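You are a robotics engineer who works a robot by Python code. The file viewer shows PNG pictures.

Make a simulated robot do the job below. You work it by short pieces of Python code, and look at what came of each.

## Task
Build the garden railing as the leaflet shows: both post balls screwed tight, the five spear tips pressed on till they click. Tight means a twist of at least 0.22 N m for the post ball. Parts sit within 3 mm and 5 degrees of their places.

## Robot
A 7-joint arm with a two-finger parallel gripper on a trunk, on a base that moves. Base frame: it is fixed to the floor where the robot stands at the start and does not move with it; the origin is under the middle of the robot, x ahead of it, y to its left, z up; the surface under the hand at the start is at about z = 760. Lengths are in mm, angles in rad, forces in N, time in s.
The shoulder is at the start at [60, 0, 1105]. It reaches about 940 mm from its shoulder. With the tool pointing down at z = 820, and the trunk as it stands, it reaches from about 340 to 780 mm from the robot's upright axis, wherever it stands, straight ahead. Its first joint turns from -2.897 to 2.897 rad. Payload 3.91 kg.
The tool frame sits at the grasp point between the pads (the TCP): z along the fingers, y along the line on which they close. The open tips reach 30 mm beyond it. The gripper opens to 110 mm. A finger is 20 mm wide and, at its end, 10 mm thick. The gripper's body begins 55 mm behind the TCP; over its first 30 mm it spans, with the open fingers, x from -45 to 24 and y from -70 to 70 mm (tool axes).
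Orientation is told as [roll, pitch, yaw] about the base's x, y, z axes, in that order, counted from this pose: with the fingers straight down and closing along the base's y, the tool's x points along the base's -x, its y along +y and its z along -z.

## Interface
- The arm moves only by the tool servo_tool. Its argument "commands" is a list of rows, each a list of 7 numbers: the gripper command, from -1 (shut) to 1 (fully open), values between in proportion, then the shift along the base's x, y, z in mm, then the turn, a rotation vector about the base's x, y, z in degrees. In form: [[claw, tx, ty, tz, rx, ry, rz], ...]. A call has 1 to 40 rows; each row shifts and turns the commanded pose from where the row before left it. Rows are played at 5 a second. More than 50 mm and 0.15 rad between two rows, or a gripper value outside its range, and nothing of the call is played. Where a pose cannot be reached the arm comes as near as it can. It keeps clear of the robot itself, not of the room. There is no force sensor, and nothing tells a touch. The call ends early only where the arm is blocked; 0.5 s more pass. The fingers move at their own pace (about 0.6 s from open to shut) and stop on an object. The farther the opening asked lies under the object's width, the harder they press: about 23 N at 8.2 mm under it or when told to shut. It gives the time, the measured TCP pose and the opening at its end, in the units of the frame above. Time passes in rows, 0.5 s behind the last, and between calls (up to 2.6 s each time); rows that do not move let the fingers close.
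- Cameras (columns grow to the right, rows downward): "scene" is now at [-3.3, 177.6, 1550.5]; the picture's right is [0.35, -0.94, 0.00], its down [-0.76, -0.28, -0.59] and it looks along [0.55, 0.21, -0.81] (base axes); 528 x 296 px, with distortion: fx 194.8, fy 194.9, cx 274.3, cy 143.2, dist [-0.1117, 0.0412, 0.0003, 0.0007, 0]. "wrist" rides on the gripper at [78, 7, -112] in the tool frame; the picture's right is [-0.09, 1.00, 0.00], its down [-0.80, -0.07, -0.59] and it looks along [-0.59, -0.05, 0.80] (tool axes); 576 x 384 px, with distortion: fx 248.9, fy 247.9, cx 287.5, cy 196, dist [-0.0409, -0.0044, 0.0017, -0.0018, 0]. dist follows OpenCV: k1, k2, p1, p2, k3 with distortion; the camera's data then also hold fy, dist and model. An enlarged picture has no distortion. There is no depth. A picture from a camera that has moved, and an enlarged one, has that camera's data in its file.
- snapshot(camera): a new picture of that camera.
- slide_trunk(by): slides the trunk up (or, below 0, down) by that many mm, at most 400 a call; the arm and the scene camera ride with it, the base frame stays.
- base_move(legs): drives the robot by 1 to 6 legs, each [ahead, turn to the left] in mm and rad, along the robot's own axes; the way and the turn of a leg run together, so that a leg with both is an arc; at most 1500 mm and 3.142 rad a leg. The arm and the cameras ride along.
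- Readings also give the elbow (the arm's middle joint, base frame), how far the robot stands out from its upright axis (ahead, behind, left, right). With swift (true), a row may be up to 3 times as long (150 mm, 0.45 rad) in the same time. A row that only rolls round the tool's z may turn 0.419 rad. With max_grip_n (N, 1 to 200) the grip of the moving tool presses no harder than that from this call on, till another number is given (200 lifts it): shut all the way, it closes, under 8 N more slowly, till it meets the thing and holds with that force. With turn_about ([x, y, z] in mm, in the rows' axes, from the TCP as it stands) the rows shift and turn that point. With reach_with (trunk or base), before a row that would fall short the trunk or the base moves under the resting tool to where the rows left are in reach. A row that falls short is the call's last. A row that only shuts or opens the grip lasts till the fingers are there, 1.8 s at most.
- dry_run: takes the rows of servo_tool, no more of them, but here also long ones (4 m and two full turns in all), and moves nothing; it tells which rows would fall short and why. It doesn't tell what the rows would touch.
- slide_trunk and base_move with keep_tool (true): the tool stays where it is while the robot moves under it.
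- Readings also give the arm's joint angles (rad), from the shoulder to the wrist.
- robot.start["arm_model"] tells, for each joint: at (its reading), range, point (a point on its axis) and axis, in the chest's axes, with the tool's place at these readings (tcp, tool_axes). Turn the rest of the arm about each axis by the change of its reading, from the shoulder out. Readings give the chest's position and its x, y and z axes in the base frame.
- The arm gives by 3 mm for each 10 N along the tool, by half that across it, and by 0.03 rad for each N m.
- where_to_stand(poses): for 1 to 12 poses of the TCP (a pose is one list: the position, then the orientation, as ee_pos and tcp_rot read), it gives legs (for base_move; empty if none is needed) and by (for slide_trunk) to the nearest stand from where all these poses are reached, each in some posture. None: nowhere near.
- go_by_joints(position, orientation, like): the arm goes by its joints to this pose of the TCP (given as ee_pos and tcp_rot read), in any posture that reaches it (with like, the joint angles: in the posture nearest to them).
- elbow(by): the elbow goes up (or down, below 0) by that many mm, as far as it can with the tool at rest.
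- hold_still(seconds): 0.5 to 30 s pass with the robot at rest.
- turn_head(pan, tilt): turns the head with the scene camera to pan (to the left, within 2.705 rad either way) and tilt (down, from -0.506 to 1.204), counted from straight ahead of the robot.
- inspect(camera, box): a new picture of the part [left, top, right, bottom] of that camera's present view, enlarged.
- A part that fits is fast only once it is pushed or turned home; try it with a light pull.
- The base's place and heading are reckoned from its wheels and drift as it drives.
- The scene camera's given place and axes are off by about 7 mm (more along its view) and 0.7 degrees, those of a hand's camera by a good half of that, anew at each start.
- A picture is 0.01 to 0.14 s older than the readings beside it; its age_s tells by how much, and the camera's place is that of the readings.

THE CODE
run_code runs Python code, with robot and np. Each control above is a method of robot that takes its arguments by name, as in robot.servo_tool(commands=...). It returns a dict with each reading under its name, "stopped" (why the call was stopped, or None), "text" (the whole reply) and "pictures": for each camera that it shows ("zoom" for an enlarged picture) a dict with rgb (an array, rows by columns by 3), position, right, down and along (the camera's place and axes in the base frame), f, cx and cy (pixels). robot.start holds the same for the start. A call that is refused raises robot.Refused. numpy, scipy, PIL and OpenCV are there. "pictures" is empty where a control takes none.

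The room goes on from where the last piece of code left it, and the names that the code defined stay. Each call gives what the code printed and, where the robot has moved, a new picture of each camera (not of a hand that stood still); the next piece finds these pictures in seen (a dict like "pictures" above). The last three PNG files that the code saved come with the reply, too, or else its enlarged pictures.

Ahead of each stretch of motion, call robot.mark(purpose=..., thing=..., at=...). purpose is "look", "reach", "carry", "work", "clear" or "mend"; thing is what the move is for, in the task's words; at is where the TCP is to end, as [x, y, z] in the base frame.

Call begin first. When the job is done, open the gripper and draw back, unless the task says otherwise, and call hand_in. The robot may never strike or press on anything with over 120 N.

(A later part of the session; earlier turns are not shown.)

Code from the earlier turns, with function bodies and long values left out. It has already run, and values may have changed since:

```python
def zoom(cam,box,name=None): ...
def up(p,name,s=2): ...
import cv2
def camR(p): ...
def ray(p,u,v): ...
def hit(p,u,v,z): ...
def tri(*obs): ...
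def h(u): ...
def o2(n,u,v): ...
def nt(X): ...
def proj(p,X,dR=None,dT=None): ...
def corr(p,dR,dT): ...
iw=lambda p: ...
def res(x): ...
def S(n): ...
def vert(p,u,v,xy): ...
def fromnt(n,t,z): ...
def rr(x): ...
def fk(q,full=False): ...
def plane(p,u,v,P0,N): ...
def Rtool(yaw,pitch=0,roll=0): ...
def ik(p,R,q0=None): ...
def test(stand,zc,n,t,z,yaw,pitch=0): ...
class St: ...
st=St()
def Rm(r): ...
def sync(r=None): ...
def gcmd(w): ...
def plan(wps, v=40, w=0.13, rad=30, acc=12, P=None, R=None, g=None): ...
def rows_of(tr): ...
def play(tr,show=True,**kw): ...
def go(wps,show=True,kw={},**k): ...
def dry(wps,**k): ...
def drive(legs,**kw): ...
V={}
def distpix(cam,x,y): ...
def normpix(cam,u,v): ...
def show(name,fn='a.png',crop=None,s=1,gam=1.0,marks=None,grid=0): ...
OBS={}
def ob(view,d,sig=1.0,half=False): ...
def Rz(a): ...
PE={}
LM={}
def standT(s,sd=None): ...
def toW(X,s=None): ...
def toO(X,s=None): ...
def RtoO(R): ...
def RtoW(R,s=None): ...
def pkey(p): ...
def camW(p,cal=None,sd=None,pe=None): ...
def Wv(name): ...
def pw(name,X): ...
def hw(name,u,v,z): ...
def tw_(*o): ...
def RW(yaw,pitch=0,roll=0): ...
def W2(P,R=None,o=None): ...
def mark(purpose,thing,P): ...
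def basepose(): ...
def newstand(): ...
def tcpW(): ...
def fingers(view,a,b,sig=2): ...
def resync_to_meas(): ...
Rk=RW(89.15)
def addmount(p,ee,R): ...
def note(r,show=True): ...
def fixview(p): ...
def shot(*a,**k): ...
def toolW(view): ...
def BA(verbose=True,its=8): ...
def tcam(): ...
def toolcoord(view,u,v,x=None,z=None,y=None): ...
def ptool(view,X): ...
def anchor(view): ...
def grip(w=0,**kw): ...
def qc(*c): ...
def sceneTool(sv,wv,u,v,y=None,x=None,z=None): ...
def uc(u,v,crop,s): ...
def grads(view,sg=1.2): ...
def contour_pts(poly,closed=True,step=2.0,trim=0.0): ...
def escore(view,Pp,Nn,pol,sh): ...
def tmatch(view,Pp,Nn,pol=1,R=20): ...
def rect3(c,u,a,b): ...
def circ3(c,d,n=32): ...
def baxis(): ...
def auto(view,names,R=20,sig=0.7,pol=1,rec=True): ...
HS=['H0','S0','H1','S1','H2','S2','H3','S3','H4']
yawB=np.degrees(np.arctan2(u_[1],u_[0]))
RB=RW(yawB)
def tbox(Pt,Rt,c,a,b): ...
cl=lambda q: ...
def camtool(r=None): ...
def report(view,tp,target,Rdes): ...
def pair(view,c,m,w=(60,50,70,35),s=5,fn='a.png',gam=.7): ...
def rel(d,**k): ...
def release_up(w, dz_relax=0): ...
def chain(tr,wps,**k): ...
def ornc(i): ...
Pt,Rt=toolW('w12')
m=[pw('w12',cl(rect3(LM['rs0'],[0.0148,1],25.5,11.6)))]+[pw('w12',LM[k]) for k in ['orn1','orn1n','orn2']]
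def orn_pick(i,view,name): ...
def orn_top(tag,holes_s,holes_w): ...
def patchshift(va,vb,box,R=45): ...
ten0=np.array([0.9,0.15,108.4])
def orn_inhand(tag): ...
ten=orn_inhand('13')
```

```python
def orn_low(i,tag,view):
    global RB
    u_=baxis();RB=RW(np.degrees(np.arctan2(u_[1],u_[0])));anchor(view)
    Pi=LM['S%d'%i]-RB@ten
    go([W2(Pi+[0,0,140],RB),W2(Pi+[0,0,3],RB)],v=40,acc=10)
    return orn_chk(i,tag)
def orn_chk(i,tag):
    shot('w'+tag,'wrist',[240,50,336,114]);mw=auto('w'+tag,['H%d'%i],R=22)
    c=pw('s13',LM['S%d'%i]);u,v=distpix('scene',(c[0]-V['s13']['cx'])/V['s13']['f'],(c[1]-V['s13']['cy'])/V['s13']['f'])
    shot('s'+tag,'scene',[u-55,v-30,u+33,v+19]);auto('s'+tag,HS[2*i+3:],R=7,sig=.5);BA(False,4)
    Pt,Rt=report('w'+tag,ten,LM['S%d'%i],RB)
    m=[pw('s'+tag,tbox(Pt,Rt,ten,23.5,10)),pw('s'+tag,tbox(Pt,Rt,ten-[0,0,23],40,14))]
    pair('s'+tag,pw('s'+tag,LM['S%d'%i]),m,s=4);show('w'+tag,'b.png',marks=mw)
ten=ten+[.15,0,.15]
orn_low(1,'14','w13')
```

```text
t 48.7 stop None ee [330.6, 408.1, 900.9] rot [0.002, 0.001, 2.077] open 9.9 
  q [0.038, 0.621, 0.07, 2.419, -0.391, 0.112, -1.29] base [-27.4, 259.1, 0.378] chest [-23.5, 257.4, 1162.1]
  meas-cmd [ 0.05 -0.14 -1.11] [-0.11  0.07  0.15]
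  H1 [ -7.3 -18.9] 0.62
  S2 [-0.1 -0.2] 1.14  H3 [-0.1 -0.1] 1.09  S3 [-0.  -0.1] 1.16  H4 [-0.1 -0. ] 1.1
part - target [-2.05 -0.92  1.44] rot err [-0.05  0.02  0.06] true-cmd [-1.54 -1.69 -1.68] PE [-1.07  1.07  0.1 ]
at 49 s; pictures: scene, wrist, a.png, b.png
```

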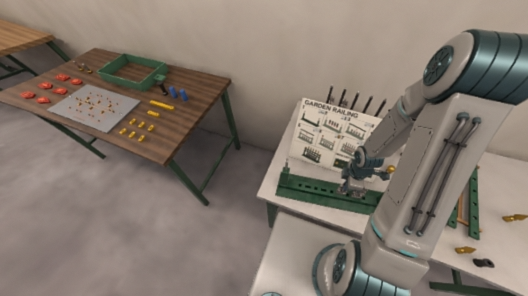

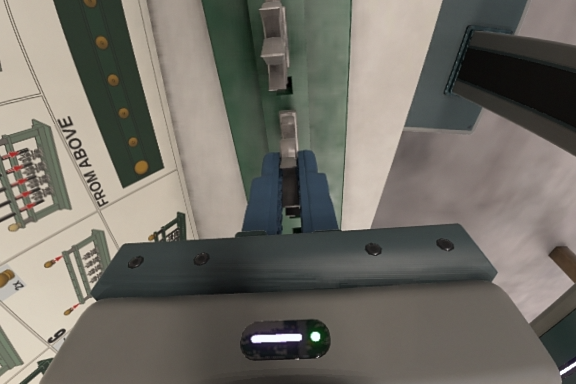

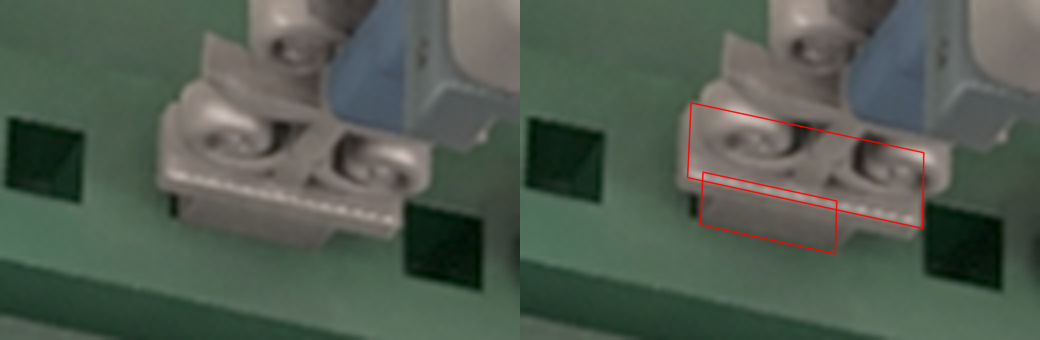

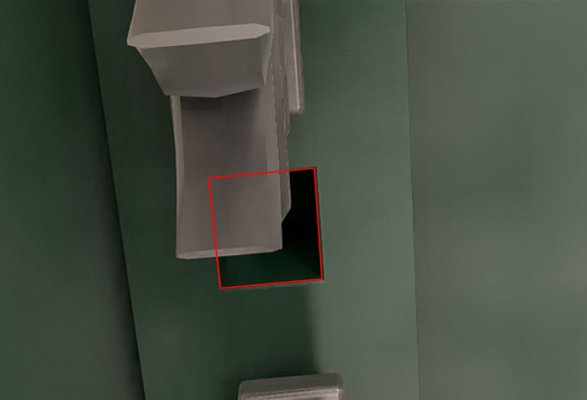

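```python
def dW(d): return RtoO(np.eye(3))@np.array(d,float)
def ease(dxy,dz,v=2.5):
    tr=plan([(st.P+dW([dxy[0],dxy[1],0]),)],v=3,acc=3);tr=tr+[tr[-1]];tr=chain(tr,[(tr[-1][0]+[0,0,dz],)],v=v,acc=2);return play(tr)
ease([1.6,0.5],-8)
orn_chk(1,'15')
```

```text
t 50.2 stop None ee [331.9, 410.1, 894.8] rot [0.008, 0.004, 2.079] open 9.9 
  q [0.026, 0.646, 0.065, 2.402, -0.391, 0.113, -1.285] base [-27.5, 259.1, 0.378] chest [-23.6, 257.3, 1162.1]
  meas-cmd [0.04 0.82 0.79] [-0.42  0.29  0.26]
  H1 [-4.4  3.6] 0.58
  S2 [-1. -0.] 1.15  H3 [-1. -0.] 1.09  S3 [-1.  -0.1] 1.15  H4 [-1. -0.] 1.1
part - target [ 0.57  0.62 -4.86] rot err [-0.28  0.57  0.13] true-cmd [ 0.64 -0.03  0.03] PE [-0.28 -0.4  -0.02]
at 50 s; pictures: scene, wrist, a.png, b.png
```

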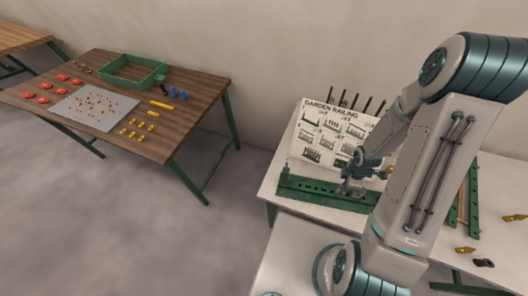

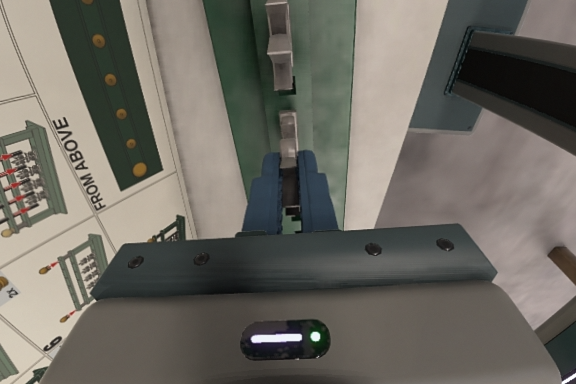

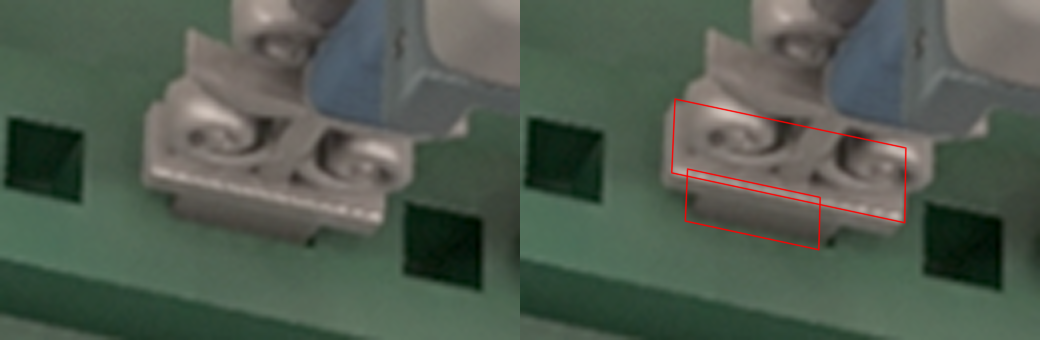

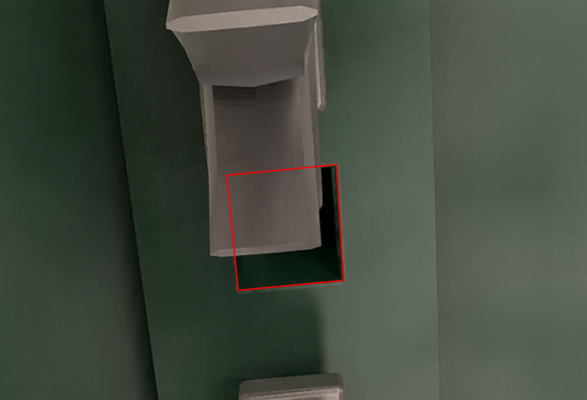

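```python
def orn_home(i,tag,name,dz):
    mark('work',name,LM['S%d'%i]+[0,0,91]);r=rel([-.4,-.4,dz],v=6,acc=4)
    shot('w'+tag,'wrist',[240,50,336,114]);auto('w'+tag,['H%d'%i],R=22);BA(False,4)
    Pt,Rt=report('w'+tag,ten,LM['S%d'%i],RB);return (Pt+Rt@ten-LM['S%d'%i])[2]
def orn_next(i,tag,name,prev):
    P0=toW(st.P);mark('clear',prev,P0+[0,0,200]);c=ornc(i)
    tr=chain(release_up(36,3),[W2(P0+[0,0,200]),W2([600,(P0[1]+min(c[1],390))/2,1120]),W2([770,min(c[1],390),1110],Rk)],rad=50,acc=18)
    tx=robot.dry_run(commands=rows_of(tr))['text']
    if 'every row' not in tx: print(tx);return
    robot.mark(purpose='reach',thing=name,at=[float(x) for x in toO(c-[0,0,10])])
    play(tr);p_,a_=basepose();drive([[float(218-p_[0]),0]]);newstand();print(tcpW()[0])
    shot('w'+tag,'wrist',[215,5,365,200],sc=4)
    m=[pw('w'+tag,LM[k]) for k in ['rkFL','rkBL','bar1','bar2','bar3','bar4','orn2','orn3'] if k in LM];show('w'+tag,'a.png',marks=m)
d=orn_home(1,'16','second ornament',-15)
if -18.5<d<-15: orn_next(2,'17','third ornament','second ornament')
```

```text
t 51.2 stop None ee [332.2, 409.2, 883.7] rot [0.001, 0.001, 2.075] open 9.9 
  q [0.01, 0.681, 0.042, 2.398, -0.398, 0.07, -1.279] base [-27.4, 259.1, 0.378] chest [-24.2, 256.9, 1162.4]
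  meas-cmd [0.57 0.43 4.69] [-0.08  0.02  0.03]
  H1 [ 1.5 11.5] 0.55
part - target [  0.19  -0.24 -15.75] rot err [-0.01  0.03  0.04] true-cmd [-0.41 -0.73  4.2 ] PE [ 0.54 -0.88 -0.08]
t 55.1 stop None ee [592.2, 599.6, 1110.2] rot [0.003, 0.004, 1.928] open 35.3 
  q [0.031, 0.838, 0.339, 1.093, -0.265, 1.255, -1.265] base [-27.4, 259.1, 0.378] chest [-23.7, 257.5, 1162.1]
  meas-cmd [-0.06  2.42  0.2 ] [-0.27  0.08  0.08]
t 56.7 stop None ee [731.1, 649.7, 1110.1] rot [-0.002, 0.0, 1.922] open 35.3 
  q [0.035, 0.834, 0.34, 1.098, -0.265, 1.248, -1.265] base [111.4, 312.6, 0.379] chest [112.5, 312.1, 1162.1]
stand 6 [218.72 252.12] 0.48
[ 918.44  341.9  1110.1 ]
at 57 s; pictures: scene, wrist, a.png
```

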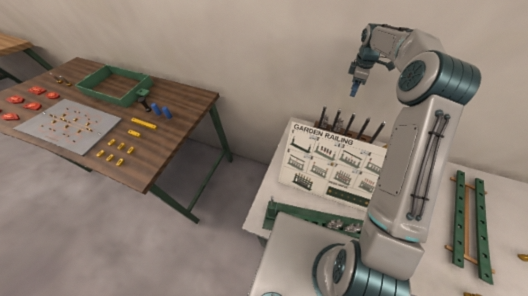

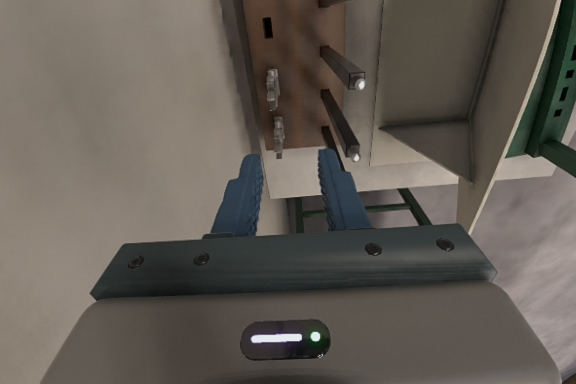

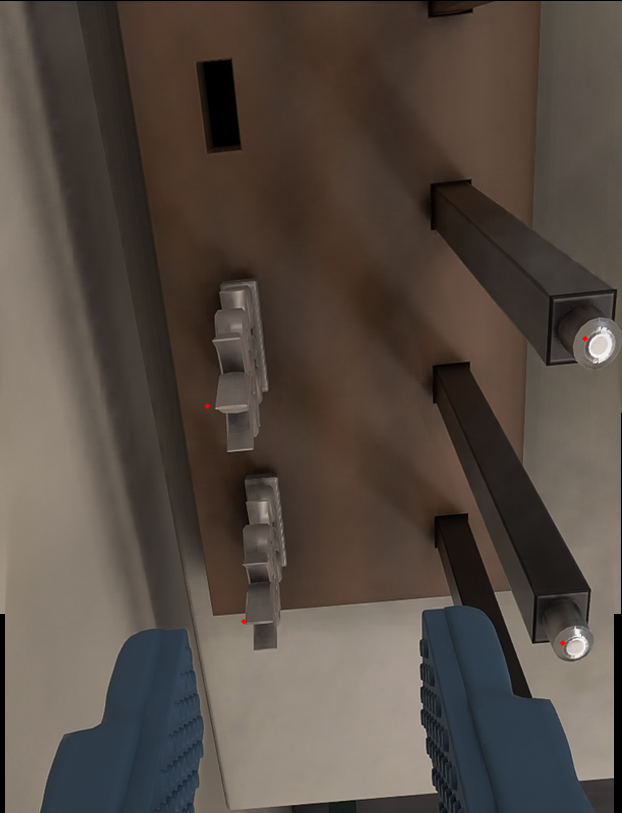

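```python
ob('w17',dict(orn2=(215,408),orn2n=(247,406),orn3=(246,623),bar2=(600,344),bar3=(575,647),rkBL=(213,615),rs1=qc((196,62),(232,59),(242,150),(206,154))),1.0)
OBS['orn3'].pop('w2');ob('w3b',dict(orn2n=(236,949)),1.5)
LM['rs1']=hw('w17',*OBS['rs1']['w17'][:2],LM['rkFR'][2])
BA();print(LM['rs1'],ornc(2),ornc(3))
def orn_down(i,view,tag):
    Pt,Rt=anchor(view);print(Pt);Pg=ornc(i)-[0,0,9.5]
    wps=[W2(Pg+[0,0,190],Rk),W2(Pg+[0,0,55],Rk)];tx=robot.dry_run(commands=rows_of(plan(wps,acc=15)))['text']
    if 'every row' not in tx: print(tx);return
    r=go(wps,acc=15)
    shot('w'+tag,'wrist',[245,60,335,188],sc=4)
    m=[pw('w'+tag,LM[k]) for k in ['orn%d'%i,'orn%dn'%i] if k in LM];show('w'+tag,'a.png',marks=m)
orn_down(2,'w17','18')
```

```text
scene [-0.99  0.23  0.09] [4.99 2.27 8.67] +- [0.09 0.12 0.14] [2.   1.61 2.  ]
wrist [-0.07 -0.04  0.02] [-1.5  -1.42 -1.53] +- [0.07 0.11 0.13] [0.39 0.33 0.81]
stand 6 [1.21 0.06] 0.96 rms {'w14': 0.1, 's14': 0.1, 'w15': 0.0, 's15': 0.0, 'w16': 0.0, 'w17': 0.2}
big []
[942.83 269.16 800.8 ] [943.73 343.14 900.45] [943.96 417.09 900.36]
[ 920.37  339.33 1109.15]
t 58.5 stop None ee [751.7, 661.2, 946.4] rot [-0.002, 0.001, 1.922] open 35.3 
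  q [0.002, 1.1, 0.295, 1.056, -0.311, 1.025, -1.25] base [111.5, 312.7, 0.379] chest [112.1, 311.8, 1162.1]
  meas-cmd [0.09 1.05 0.45] [-0.01 -0.13 -0.04]
at 58 s; pictures: scene, wrist, a.png
```

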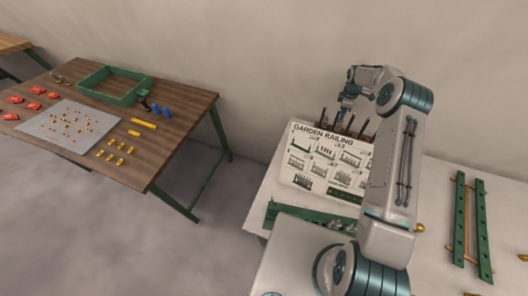

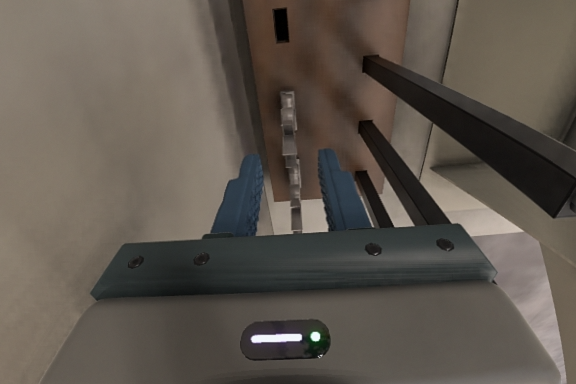

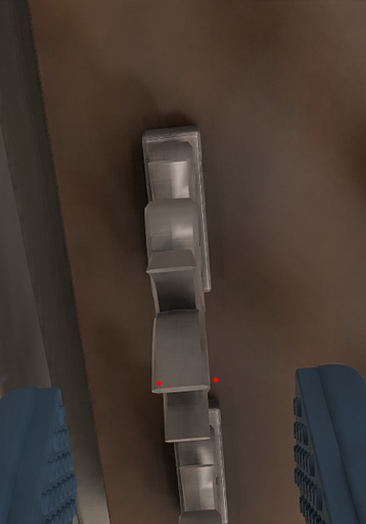

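```python
ob('w18',dict(orn2=(152,393),orn2n=(209,389)),1.0);BA(False);print(toolW('w18')[0],ornc(2))
if orn_pick(2,'w18','third ornament'):
    ms,mw=orn_top('19',['H4','S3','H3','S2'],['H2','S2','H3'])
    ten=orn_inhand('19');show('w19','b.png',marks=mw,s=.6)
```

```text
[943.45 342.42 946.75] [943.65 343.06 900.54]
t 60.1 stop None ee [753.1, 661.7, 891.2] rot [0.002, 0.001, 1.923] open 9.6 
  q [-0.005, 1.196, 0.281, 1.028, -0.323, 0.958, -1.25] base [111.5, 312.7, 0.379] chest [112.1, 311.9, 1162.1]
  meas-cmd [1.16 0.46 0.16] [-0.09  0.09 -0.02]
t 64.4 stop None ee [422.2, 524.5, 1149.9] rot [0.001, 0.001, 2.074] open 9.5 
  q [0.18, -0.049, 0.436, 2.292, 0.024, 0.897, -1.459] base [111.5, 312.7, 0.379] chest [112.0, 311.8, 1162.1]
  meas-cmd [ 0.08  1.03 -0.1 ] [-0.08  0.02  0.14]
t 65.9 stop None ee [292.9, 473.3, 1150.5] rot [-0.001, 0.0, 2.074] open 9.5 
  q [0.18, -0.051, 0.435, 2.292, 0.028, 0.895, -1.461] base [-14.1, 261.5, 0.369] chest [-17.9, 261.5, 1163.1]
stand 7 [ 85.15 245.16] 0.09
[ 447.74  332.55 1150.5 ]
  H4 [4.1 1.2] 1.1  S3 [4.1 0.9] 1.14  H3 [4.1 0.8] 1.12  S2 [4.2 0.4] 1.13
  H2 [ -2.8 -16.9] 1.17  S2 [ -2.2 -15.3] 1.22  H3 [ -1.5 -13.9] 1.29
scene [-0.99  0.23  0.09] [5.21 2.31 8.81] +- [0.09 0.12 0.14] [1.96 1.58 1.95]
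wrist [-0.07 -0.04  0.01] [-1.5  -1.44 -1.52] +- [0.07 0.11 0.13] [0.39 0.33 0.81]
stand 7 [-0.8   2.45] 0.67 rms {'s15': 0.0, 'w16': 0.0, 'w17': 0.2, 'w18': 0.2, 's19': 0.1, 'w19': 0.0}
big []
shifts [ 1.83 22.57] 0.8112074732780457 [ 2.39 27.5 ] 0.9169650077819824
tenon [ -1.04   0.22 105.15] upper offset [0.41 0.03 0.  ] scene residual [0.5 1.1]
at 66 s; pictures: scene, wrist, a.png, b.png
```

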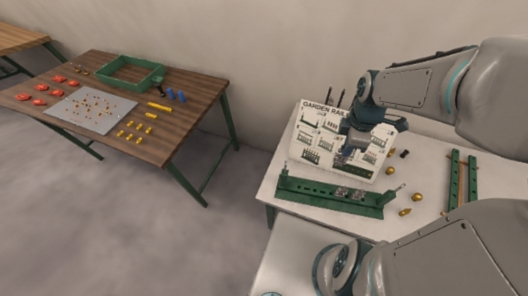

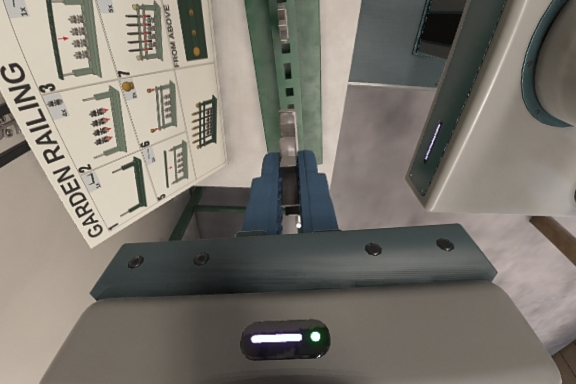

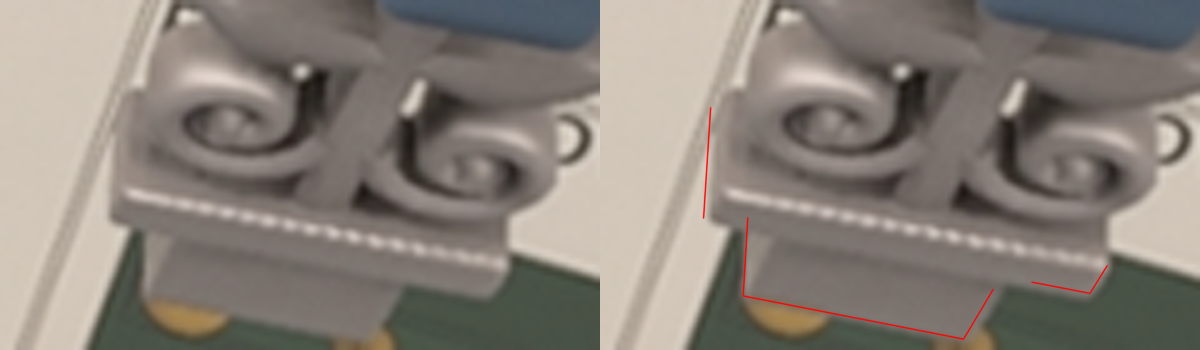

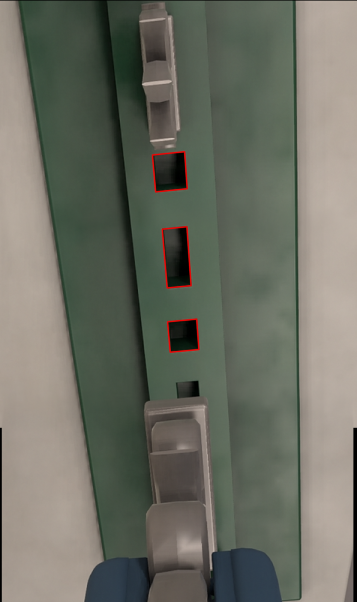

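```python
ten=np.array([-1.2,0.2,106.])
def orn_low(i,tag,view):
    global RB
    u_=baxis();RB=RW(np.degrees(np.arctan2(u_[1],u_[0])));anchor(view)
    Pi=LM['S%d'%i]-RB@ten
    tr=plan([W2(Pi+[0,0,140],RB),W2(Pi+[0,0,8],RB)],v=40,acc=12);tr=chain(tr,[W2(Pi+[0,0,3.5],RB)],v=2.5,acc=2);play(tr)
    return orn_chk(i,tag)
orn_low(2,'20','w19')
```

```text
t 68.7 stop None ee [296.9, 470.5, 901.7] rot [-0.001, 0.0, 2.074] open 9.5 
  q [-0.182, 0.613, 0.08, 2.438, -0.466, 0.103, -0.988] base [-14.2, 261.5, 0.369] chest [-17.5, 261.7, 1163.1]
  meas-cmd [0.8  0.6  0.16] [ 0.03 -0.05 -0.13]
  H2 [-2.   0.6] 0.62
  S3 [-0.1 -0.4] 1.14  H4 [-0.3 -0.3] 1.08
part - target [ 1.74 -0.32  4.59] rot err [ 0.03 -0.06 -0.33] true-cmd [ 1.76 -0.31  1.1 ] PE [-0.11 -0.06 -0.  ]
at 69 s; pictures: scene, wrist, a.png, b.png
```

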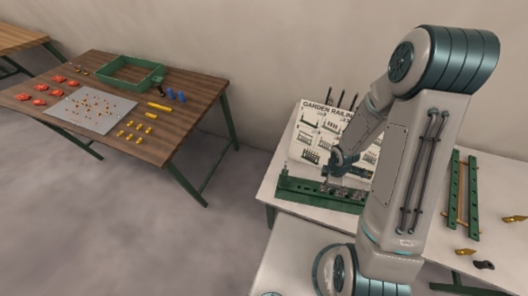

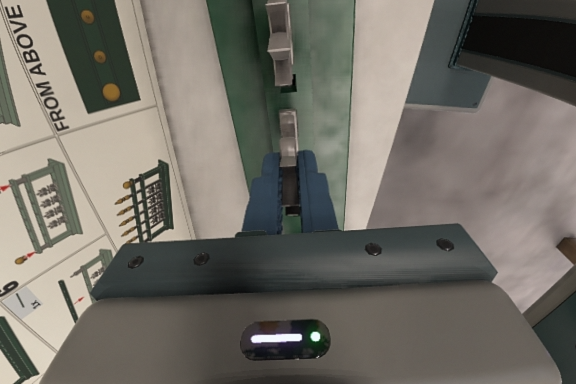

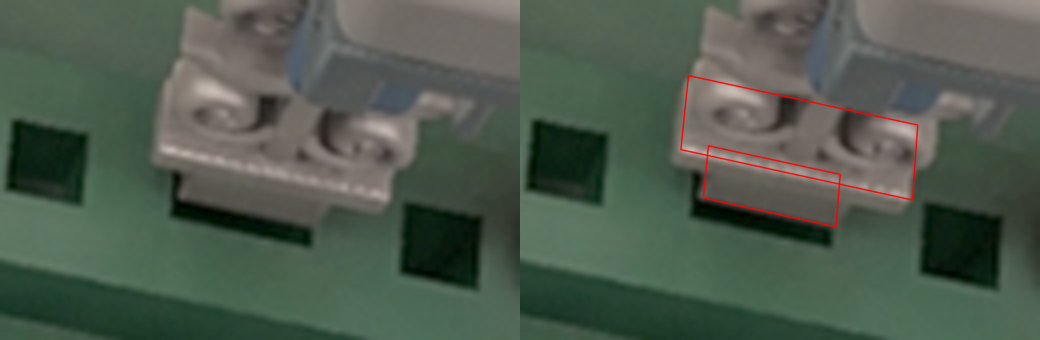

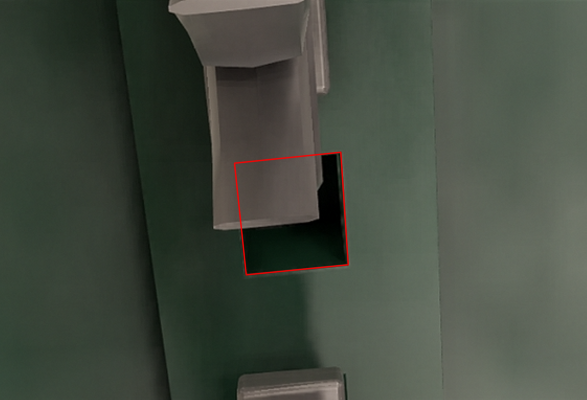

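```python
ease([-1.8,0.0],-10)
orn_chk(2,'21')
```

```text
t 70.4 stop None ee [295.0, 471.2, 892.8] rot [-0.001, 0.0, 2.074] open 9.5 
  q [-0.213, 0.644, 0.051, 2.438, -0.468, 0.066, -0.979] base [-14.2, 261.5, 0.369] chest [-17.5, 261.8, 1163.1]
  meas-cmd [0.58 1.95 1.26] [ 0.03 -0.05 -0.13]
  H2 [ 8.1 -3.1] 0.56
  S3 [-0.4 -0.2] 1.14  H4 [-0.5 -0.1] 1.08
part - target [-0.83  0.52 -7.29] rot err [-0.05 -0.   -0.17] true-cmd [ 0.82  0.6  -0.79] PE [0.56 0.57 0.02]
at 70 s; pictures: scene, wrist, a.png, b.png
```

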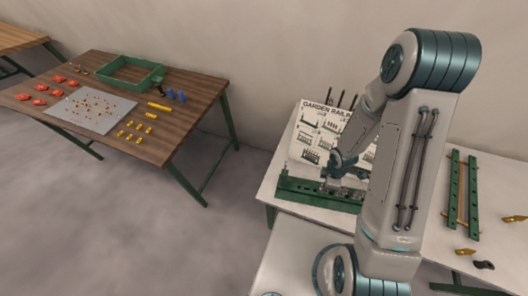

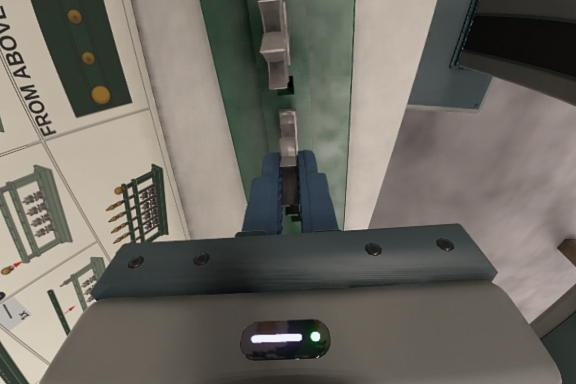

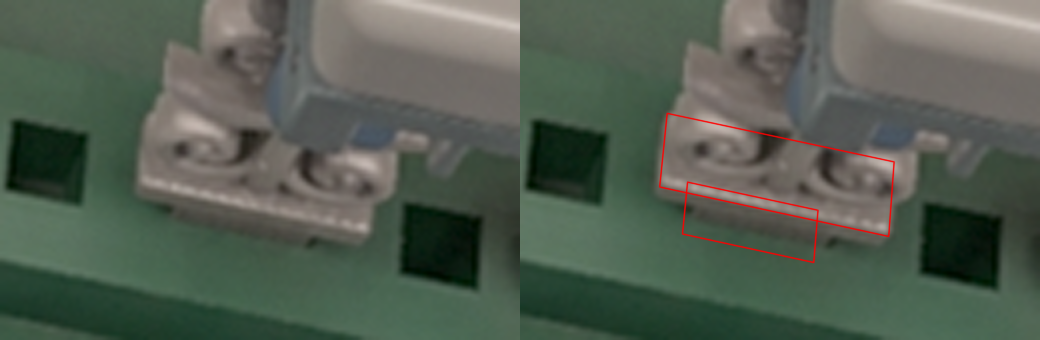

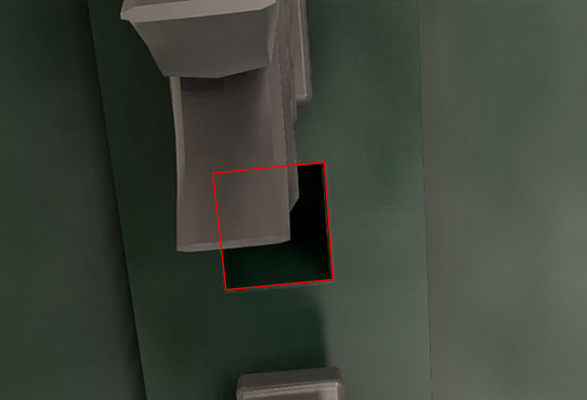

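```python
def orn_home(i,tag,name,dz,dxy=(0,0)):
    mark('work',name,LM['S%d'%i]+[0,0,91]);r=rel([dxy[0],dxy[1],dz],v=6,acc=4)
    shot('w'+tag,'wrist',[240,50,336,114]);auto('w'+tag,['H%d'%i],R=22);BA(False,4)
    Pt,Rt=report('w'+tag,ten,LM['S%d'%i],RB);return (Pt+Rt@ten-LM['S%d'%i])[2]
d=orn_home(2,'22','third ornament',-13,(1.0,-.3))
if -18.5<d<-15: orn_next(3,'23','fourth ornament','third ornament')
```

```text
t 71.3 stop None ee [294.8, 469.7, 883.0] rot [-0.003, -0.001, 2.075] open 9.5 
  q [-0.234, 0.675, 0.024, 2.433, -0.473, 0.033, -0.976] base [-14.2, 261.5, 0.369] chest [-18.0, 261.4, 1163.4]
  meas-cmd [-0.66  0.37  4.46] [ 0.13 -0.12 -0.08]
  H2 [1.  8.4] 0.52
part - target [ -0.26  -0.41 -15.76] rot err [ 0.04 -0.13 -0.24] true-cmd [0.11 0.01 3.75] PE [ 0.39 -0.65 -0.06]
t 75.1 stop None ee [574.7, 642.1, 1109.3] rot [-0.002, 0.002, 1.932] open 35.5 
  q [-0.024, 0.838, 0.377, 1.105, -0.295, 1.248, -1.178] base [-14.2, 261.5, 0.369] chest [-17.5, 261.8, 1163.1]
  meas-cmd [ 0.59  0.99 -0.7 ] [-0.07 -0.15  0.24]
t 76.8 stop None ee [701.1, 692.8, 1110.2] rot [-0.003, 0.003, 1.935] open 35.5 
  q [-0.024, 0.836, 0.377, 1.108, -0.295, 1.246, -1.178] base [111.1, 308.7, 0.376] chest [111.0, 311.6, 1162.7]
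stand 8 [217.85 248.55] 0.24
[ 907.09  392.02 1110.2 ]
at 77 s; pictures: scene, wrist, a.png
```

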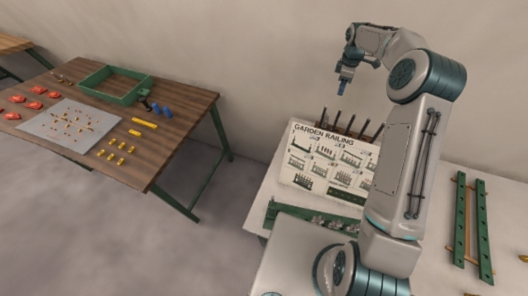

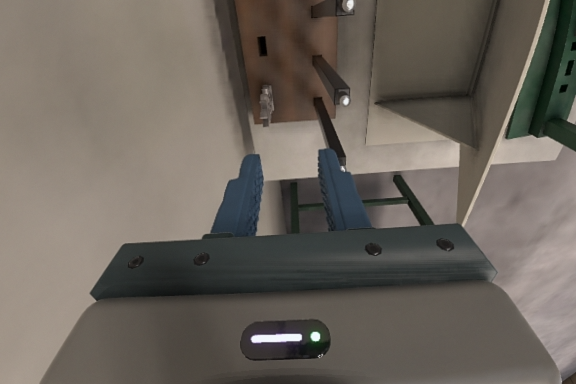

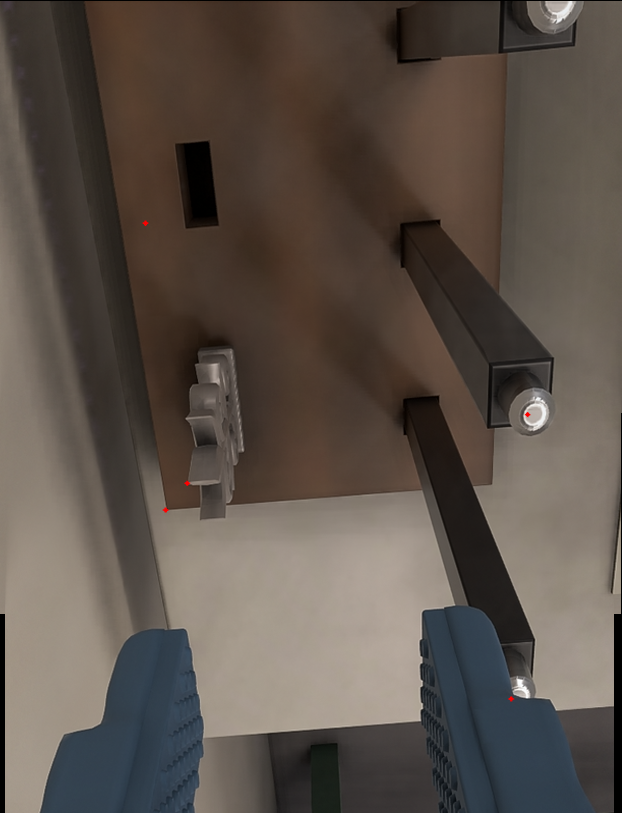

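```python
ob('w23',dict(orn3=(189,484),orn3n=(220,482),bar3=(535,414),rkBL=(167,510),rkFL=(491,485),rs2=qc((175,144),(209,141),(219,225),(186,228))),1.0)
ob('w17',dict(orn3n=(273,621)),1.0)
LM['rs2']=hw('w23',*OBS['rs2']['w23'][:2],LM['rkFR'][2])
BA();print(LM['rs2'],ornc(3))
orn_down(3,'w23','24')
```

```text
scene [-0.99  0.21  0.09] [5.35 2.36 8.65] +- [0.09 0.12 0.14] [1.92 1.56 1.92]
wrist [-0.07 -0.03  0.01] [-1.52 -1.42 -1.52] +- [0.06 0.11 0.13] [0.38 0.32 0.8 ]
stand 8 [1.04 1.93] 0.83 rms {'w20': 0.0, 's20': 0.1, 'w21': 0.0, 's21': 0.1, 'w22': 0.0, 'w23': 0.3}
big []
[943.33 342.94 800.86] [943.83 417.17 900.47]
[ 908.81  391.11 1108.31]
t 78.5 stop None ee [723.0, 730.5, 947.8] rot [0.001, 0.002, 1.927] open 35.5 
  q [-0.103, 1.152, 0.325, 0.955, -0.34, 1.08, -1.145] base [111.2, 308.7, 0.376] chest [111.3, 311.8, 1162.7]
  meas-cmd [-2.11  1.52  1.83] [-0.13  0.01  0.12]
at 79 s; pictures: scene, wrist, a.png
```

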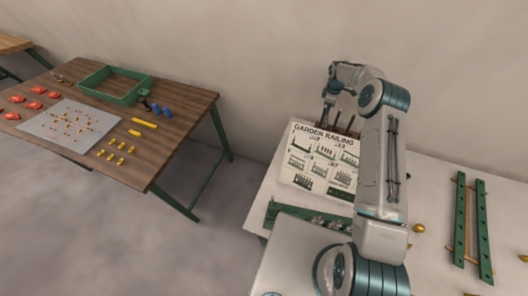

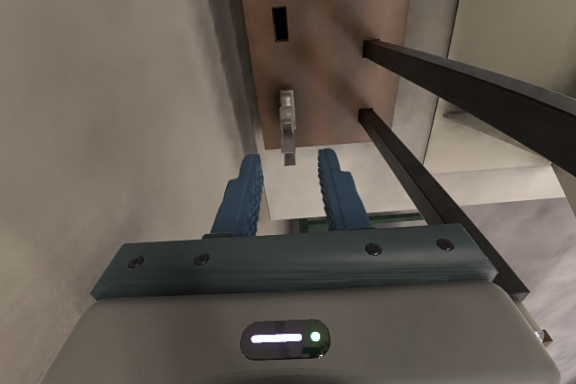

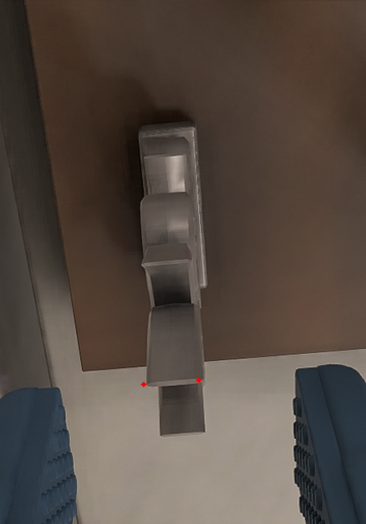

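```python
ob('w24',dict(orn3=(147,386),orn3n=(204,383),rkBL=(81,371)),1.0);BA(False);print(toolW('w24')[0],ornc(3))
if orn_pick(3,'w24','fourth ornament'):
    shot('s25','scene',[265,120,420,215]);shot('w25','wrist',[240,5,336,165])
    mw=auto('w25',['H3','S3','H4'],R=30,sig=.5);BA(False);ms=auto('s25',['H4','H0','H1'],R=8,sig=.5);BA()
    ten=orn_inhand('25');show('w25','b.png',marks=mw,s=.6);show('s25','c.png',marks=ms)
```

```text
[942.89 418.16 946.15] [943.7  417.06 900.54]
t 80.2 stop None ee [726.7, 731.4, 890.8] rot [0.003, 0.003, 1.927] open 9.2 
  q [-0.11, 1.248, 0.311, 0.918, -0.351, 1.021, -1.15] base [111.2, 308.7, 0.376] chest [111.4, 311.9, 1162.7]
  meas-cmd [ 1.98  2.35 -0.24] [-0.22  0.1   0.11]
t 84.7 stop None ee [388.7, 582.6, 1151.9] rot [0.0, 0.004, 2.066] open 9.2 
  q [0.054, -0.009, 0.522, 2.244, 0.002, 0.906, -1.225] base [111.2, 308.7, 0.376] chest [111.3, 311.8, 1162.7]
  meas-cmd [ 0.82 -0.32  1.9 ] [-0.2  -0.11 -0.42]
t 86.2 stop None ee [259.8, 532.0, 1152.0] rot [-0.003, 0.0, 2.077] open 9.2 
  q [0.054, -0.01, 0.52, 2.244, 0.005, 0.904, -1.236] base [-16.9, 261.4, 0.379] chest [-17.2, 258.8, 1163.6]
stand 9 [ 83.31 248.48] 0.57
[ 439.    401.02 1152.  ]
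  H3 [-5.2 -7.6] 1.14  S3 [-4.8 -6.8] 1.21  H4 [-4.2 -5.8] 1.18
  H4 [ 0.7 -0.1] 1.11  H0 [ 0.4 -0.4] 1.13  H1 [ 0.5 -0.3] 1.03
scene [-1.    0.21  0.09] [5.37 2.25 8.52] +- [0.08 0.12 0.13] [1.87 1.53 1.86]
wrist [-0.07 -0.02  0.  ] [-1.54 -1.42 -1.52] +- [0.06 0.11 0.13] [0.38 0.32 0.8 ]
stand 9 [-0.82  2.69] 0.69 rms {'s21': 0.1, 'w22': 0.0, 'w23': 0.3, 'w24': 0.3, 's25': 0.1, 'w25': 0.1}
big []
shifts [ 1.75 20.19] 0.9283144474029541 [ 2.19 23.72] 0.9135651588439941
tenon [ -1.43   0.18 107.4 ] upper offset [0.18 0.01 0.  ] scene residual [-0.1 -0.1]
at 86 s; pictures: scene, wrist, a.png, b.png, c.png
```

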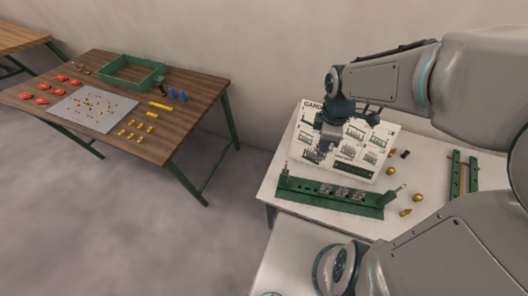

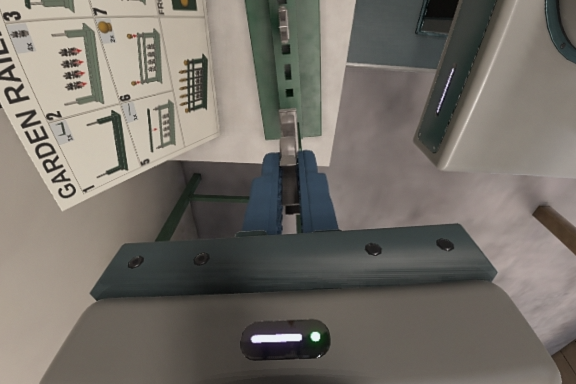

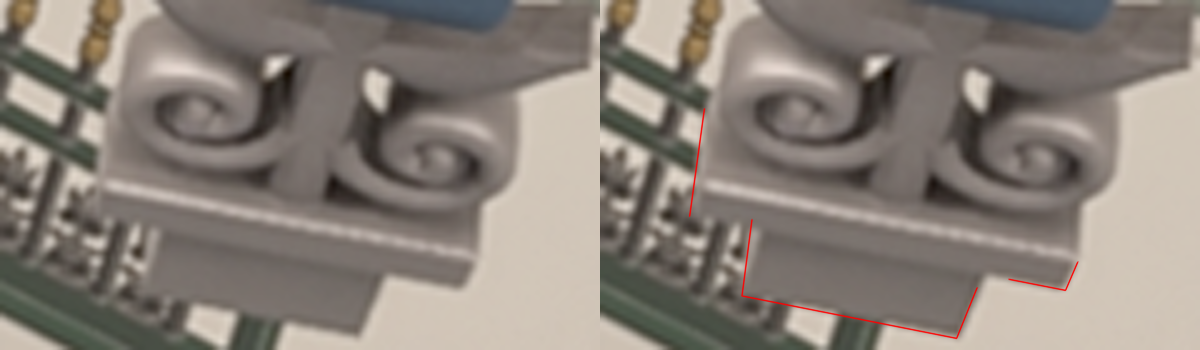

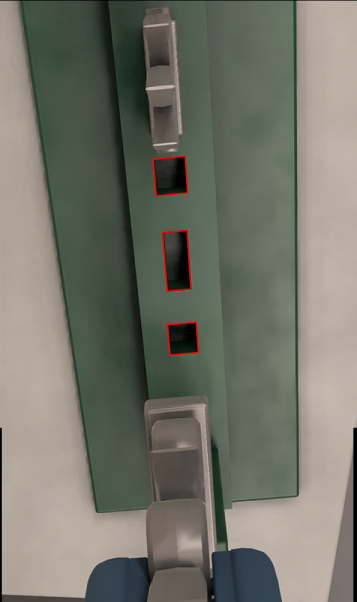

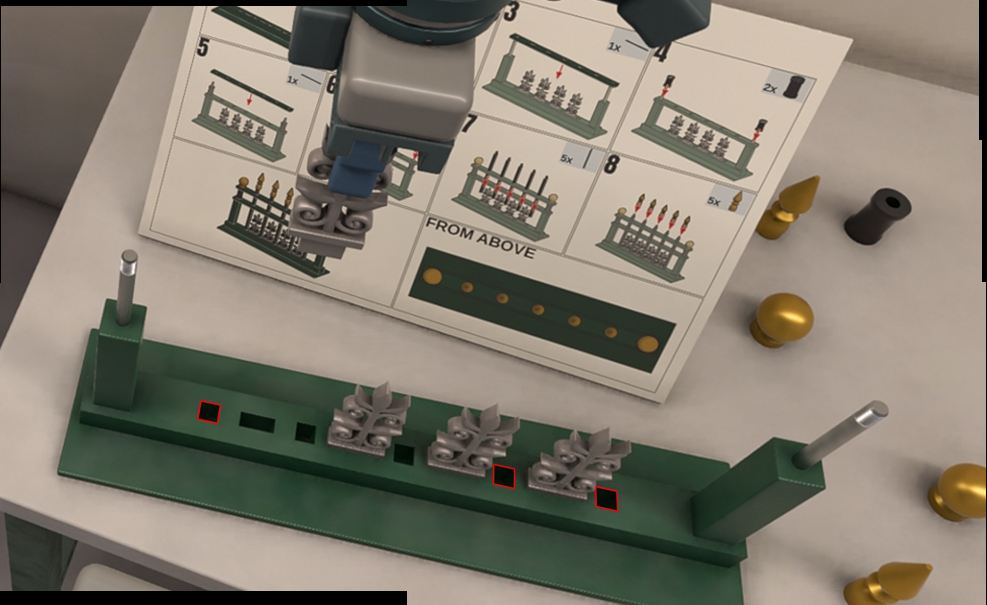

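```python
ob('s25',dict(rodL=(129,256),rodR=(879,407),sp2=(893,202),tipB=(818,177),ball2=(786,316),tipA=(931,565)),1.2)
ten=np.array([-1.2,0.18,107.])
orn_low(3,'26','w25')
r=note(robot.hold_still(seconds=1.0))
orn_chk(3,'27');print(patchshift('w26','w27',(300,130,400,300)))
```

```text
t 89.1 stop None ee [262.4, 533.0, 902.1] rot [-0.003, 0.0, 2.077] open 9.2 
  q [-0.347, 0.63, 0.126, 2.389, -0.539, 0.147, -0.714] base [-17.0, 261.4, 0.379] chest [-16.8, 259.1, 1163.6]
  meas-cmd [ 0.29  2.06 -0.49] [ 0.08 -0.15  0.05]
  H3 [  0.6 -12.4] 0.4

part - target [ 1.4  -0.92  1.6 ] rot err [-0.05 -0.15 -0.  ] true-cmd [ 1.03 -1.39 -1.9 ] PE [-0.42  0.87  0.07]
t 90.1 stop None ee [262.6, 533.0, 902.1] rot [-0.003, 0.0, 2.077] open 9.2 
  q [-0.347, 0.63, 0.126, 2.389, -0.539, 0.145, -0.714] base [-17.0, 261.4, 0.379] chest [-16.7, 259.1, 1163.6]
  H3 [ -1.2 -18.6] 0.61

part - target [1.33 0.39 1.62] rot err [-0.04 -0.16 -0.01] true-cmd [ 1.03 -0.81 -1.85] PE [-0.74  1.38  0.11]
(array([0.96, 3.25]), 0.9923034906387329)
at 90 s; pictures: scene, wrist, a.png, b.png
```

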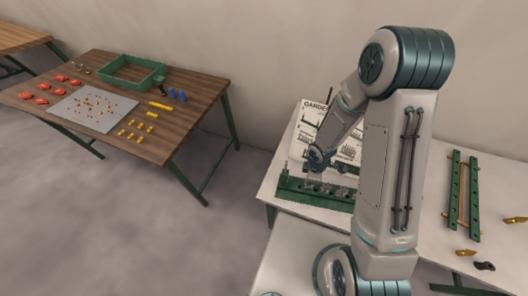

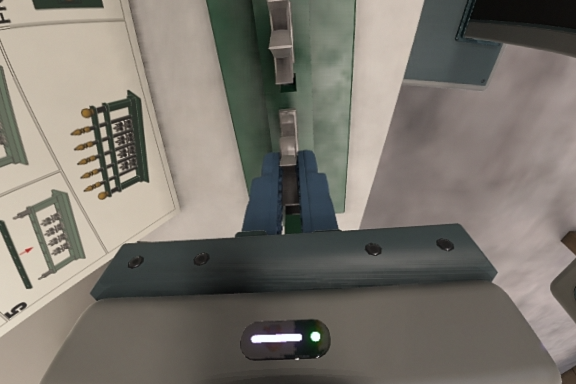

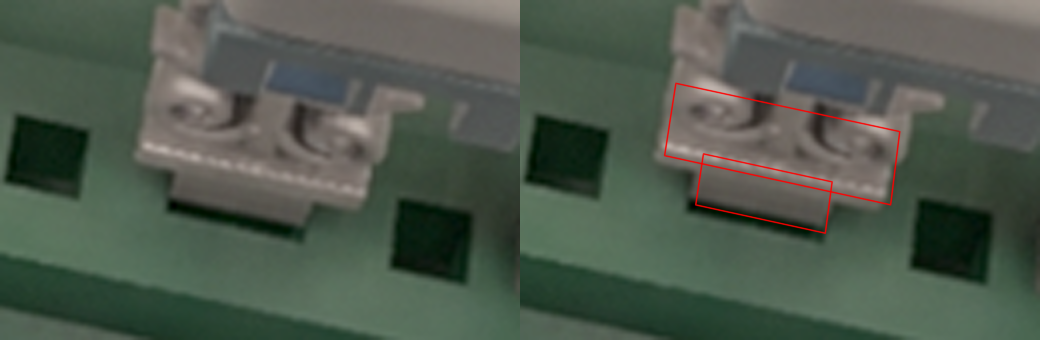

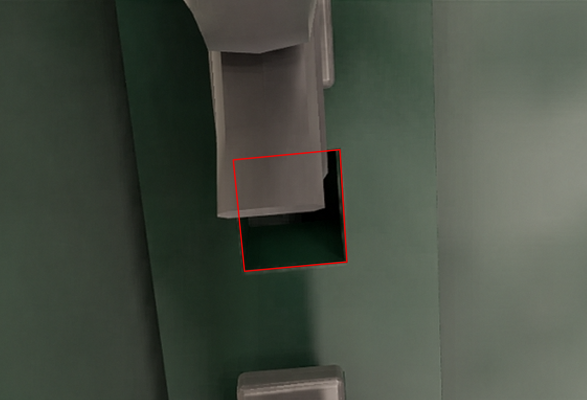

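```python
OBS['H3'].pop('w26')
def orn_chk(i,tag):
    shot('w'+tag,'wrist',[240,50,336,114]);mw=auto('w'+tag,['H%d'%i],R=28)
    c=pw('s13',LM['S%d'%i]);u,v=distpix('scene',(c[0]-V['s13']['cx'])/V['s13']['f'],(c[1]-V['s13']['cy'])/V['s13']['f'])
    shot('s'+tag,'scene',[u-55,v-30,u+33,v+19]);auto('s'+tag,['H3','H4'],R=7,sig=.5);BA(False,4)
    Pt,Rt=report('w'+tag,ten,LM['S%d'%i],RB)
    m=[pw('s'+tag,tbox(Pt,Rt,ten,23.5,10)),pw('s'+tag,tbox(Pt,Rt,ten-[0,0,23],40,14))]
    pair('s'+tag,pw('s'+tag,LM['S%d'%i]),m,s=4);show('w'+tag,'b.png',marks=mw,s=.6)
ease([-1.0,-0.4],-7.5)
orn_chk(3,'28')
```

```text
t 91.5 stop None ee [263.2, 531.5, 893.7] rot [-0.001, 0.0, 2.077] open 9.2 
  q [-0.367, 0.651, 0.105, 2.388, -0.545, 0.122, -0.707] base [-17.0, 261.4, 0.379] chest [-16.7, 259.1, 1163.6]
  meas-cmd [ 1.87  1.29 -1.39] [ 0.03 -0.05  0.05]
  H3 [-0.5  7.7] 0.57
  H3 [-1.2 -1.5] 1.01  H4 [-1.  -1.4] 1.05
part - target [ 0.35  0.45 -5.86] rot err [0.01 0.   0.02] true-cmd [ 1.44  0.01 -1.81] PE [ 0.23 -0.4  -0.03]
at 92 s; pictures: scene, wrist, a.png, b.png
```

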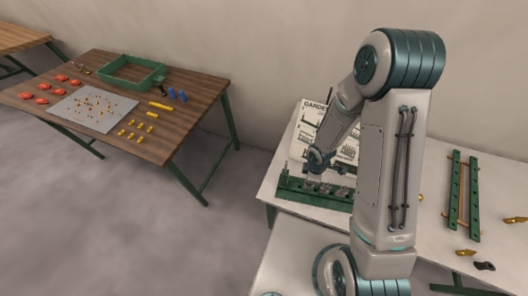

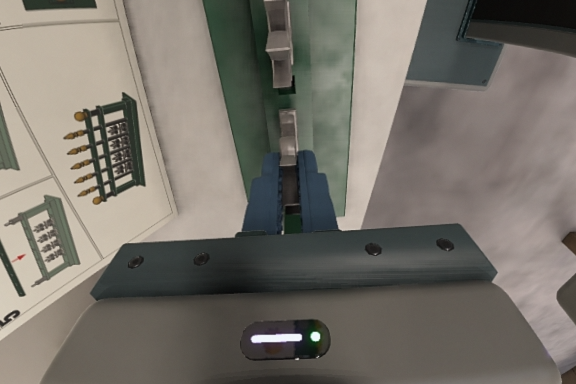

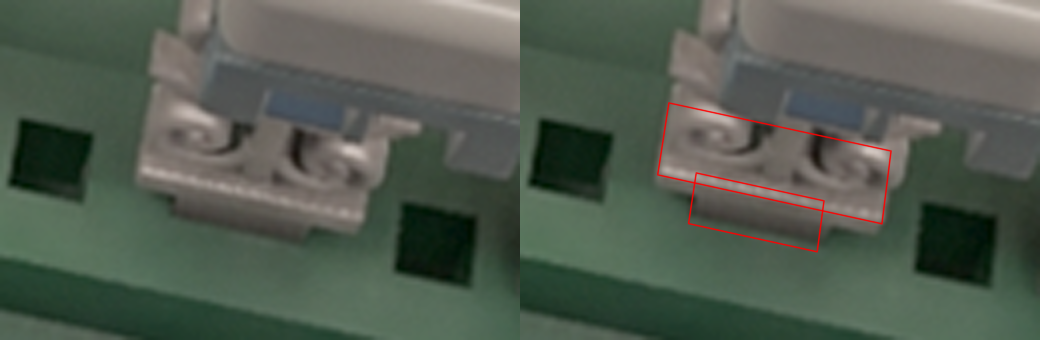

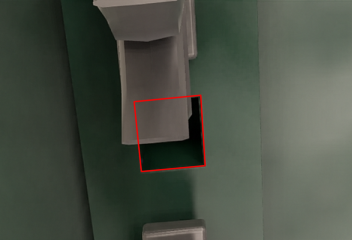

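```python
d=orn_home(3,'29','fourth ornament',-13.5,(-.3,-.2))
if -18.5<d<-15:
    P0=toW(st.P);mark('clear','fourth ornament',P0+[0,0,200])
    tr=chain(release_up(44,3),[W2(P0+[0,0,110])],acc=18)[:-2]
    tr=chain(release_up(44,3),[W2(P0+[0,0,190]),W2([510,120,1120],RW(-19))],rad=50,acc=18)
    tx=robot.dry_run(commands=rows_of(tr))['text'];print(tx)
    if 'every row' in tx:
        play(tr)
        robot.mark(purpose='reach',thing='first rail',at=[float(x) for x in toO(LM['r1s2']+[0,0,13])])
        p_,a_=basepose();d_=np.array([85,60])-p_;an=np.arctan2(d_[1],d_[0])
        drive([[0,float(an-a_)],[float(np.linalg.norm(d_)),0],[0,float(np.radians(8)-an)]]);newstand();print(tcpW()[0])
```

```text
t 92.4 stop None ee [262.5, 531.4, 882.9] rot [-0.005, 0.001, 2.077] open 9.2 
  q [-0.405, 0.684, 0.066, 2.382, -0.55, 0.086, -0.695] base [-17.0, 261.4, 0.379] chest [-17.2, 258.8, 1163.9]
  meas-cmd [1.38 1.49 1.31] [ 0.09 -0.28  0.05]
  H3 [ 7.2 -1.9] 0.53
part - target [  0.07   0.25 -15.35] rot err [-0.09 -0.22  0.03] true-cmd [0.85 0.14 2.19] PE [0.56 0.43 0.01]
every row is in reach
t 97.7 stop None ee [432.4, 294.4, 1119.5] rot [0.005, 0.001, 0.036] open 43.5 
  q [0.386, 0.183, 0.044, 2.117, -0.003, 0.843, 0.002] base [-17.0, 261.4, 0.379] chest [-16.7, 258.9, 1163.6]
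  meas-cmd [ 1.83  0.4  -0.5 ] [ 0.28  0.07 -0.21]
t 107.1 stop None ee [493.0, 188.4, 1119.0] rot [0.004, 0.001, 0.18] open 43.5 
  q [0.386, 0.183, 0.042, 2.119, -0.003, 0.841, -0.002] base [55.3, 89.6, 0.516] chest [53.4, 91.5, 1163.4]
stand 10 [86.14 65.71] 8.29
[ 529.86   -1.05 1119.  ]
at 107 s; pictures: scene, wrist, 273_zoom.png
```

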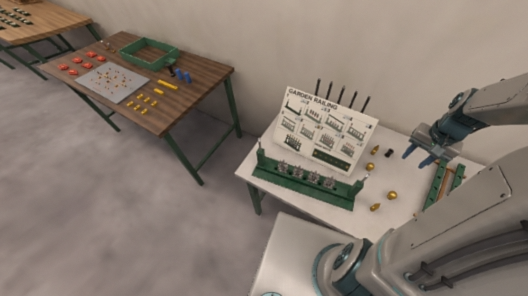

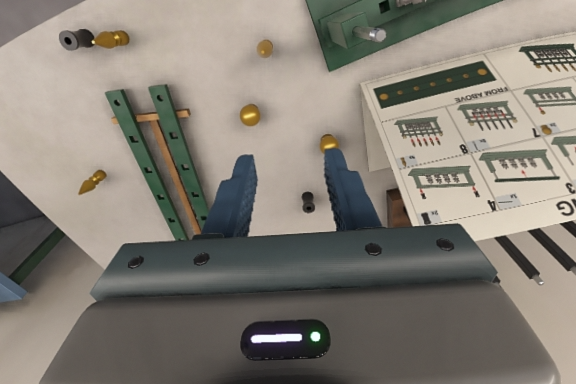

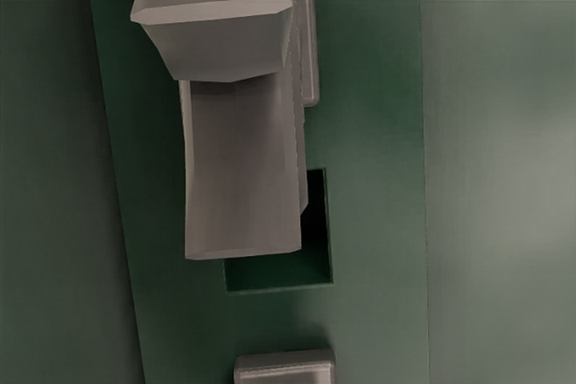

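```python
shot('s30','scene',[240,110,420,222]);shot('w30','wrist',[45,0,430,225],sc=3.5)
ks=['rodL','rodR','H0','H1','H2','H3','H4','plFL','plFR','plBR','tipA','tipB','tipC','tipD','ball1','ball2','sp1','sp2','lfBR','lfBL','r1h0','r1s0','r1s1','r1s2','r2h0','r2s0','r2s1','r2s2']
show('s30','a.png',marks=[pw('s30',LM[k]) for k in ks]);show('w30','b.png',marks=[pw('w30',LM[k]) for k in ks])
```

```text
at 107 s; pictures: a.png, b.png
```

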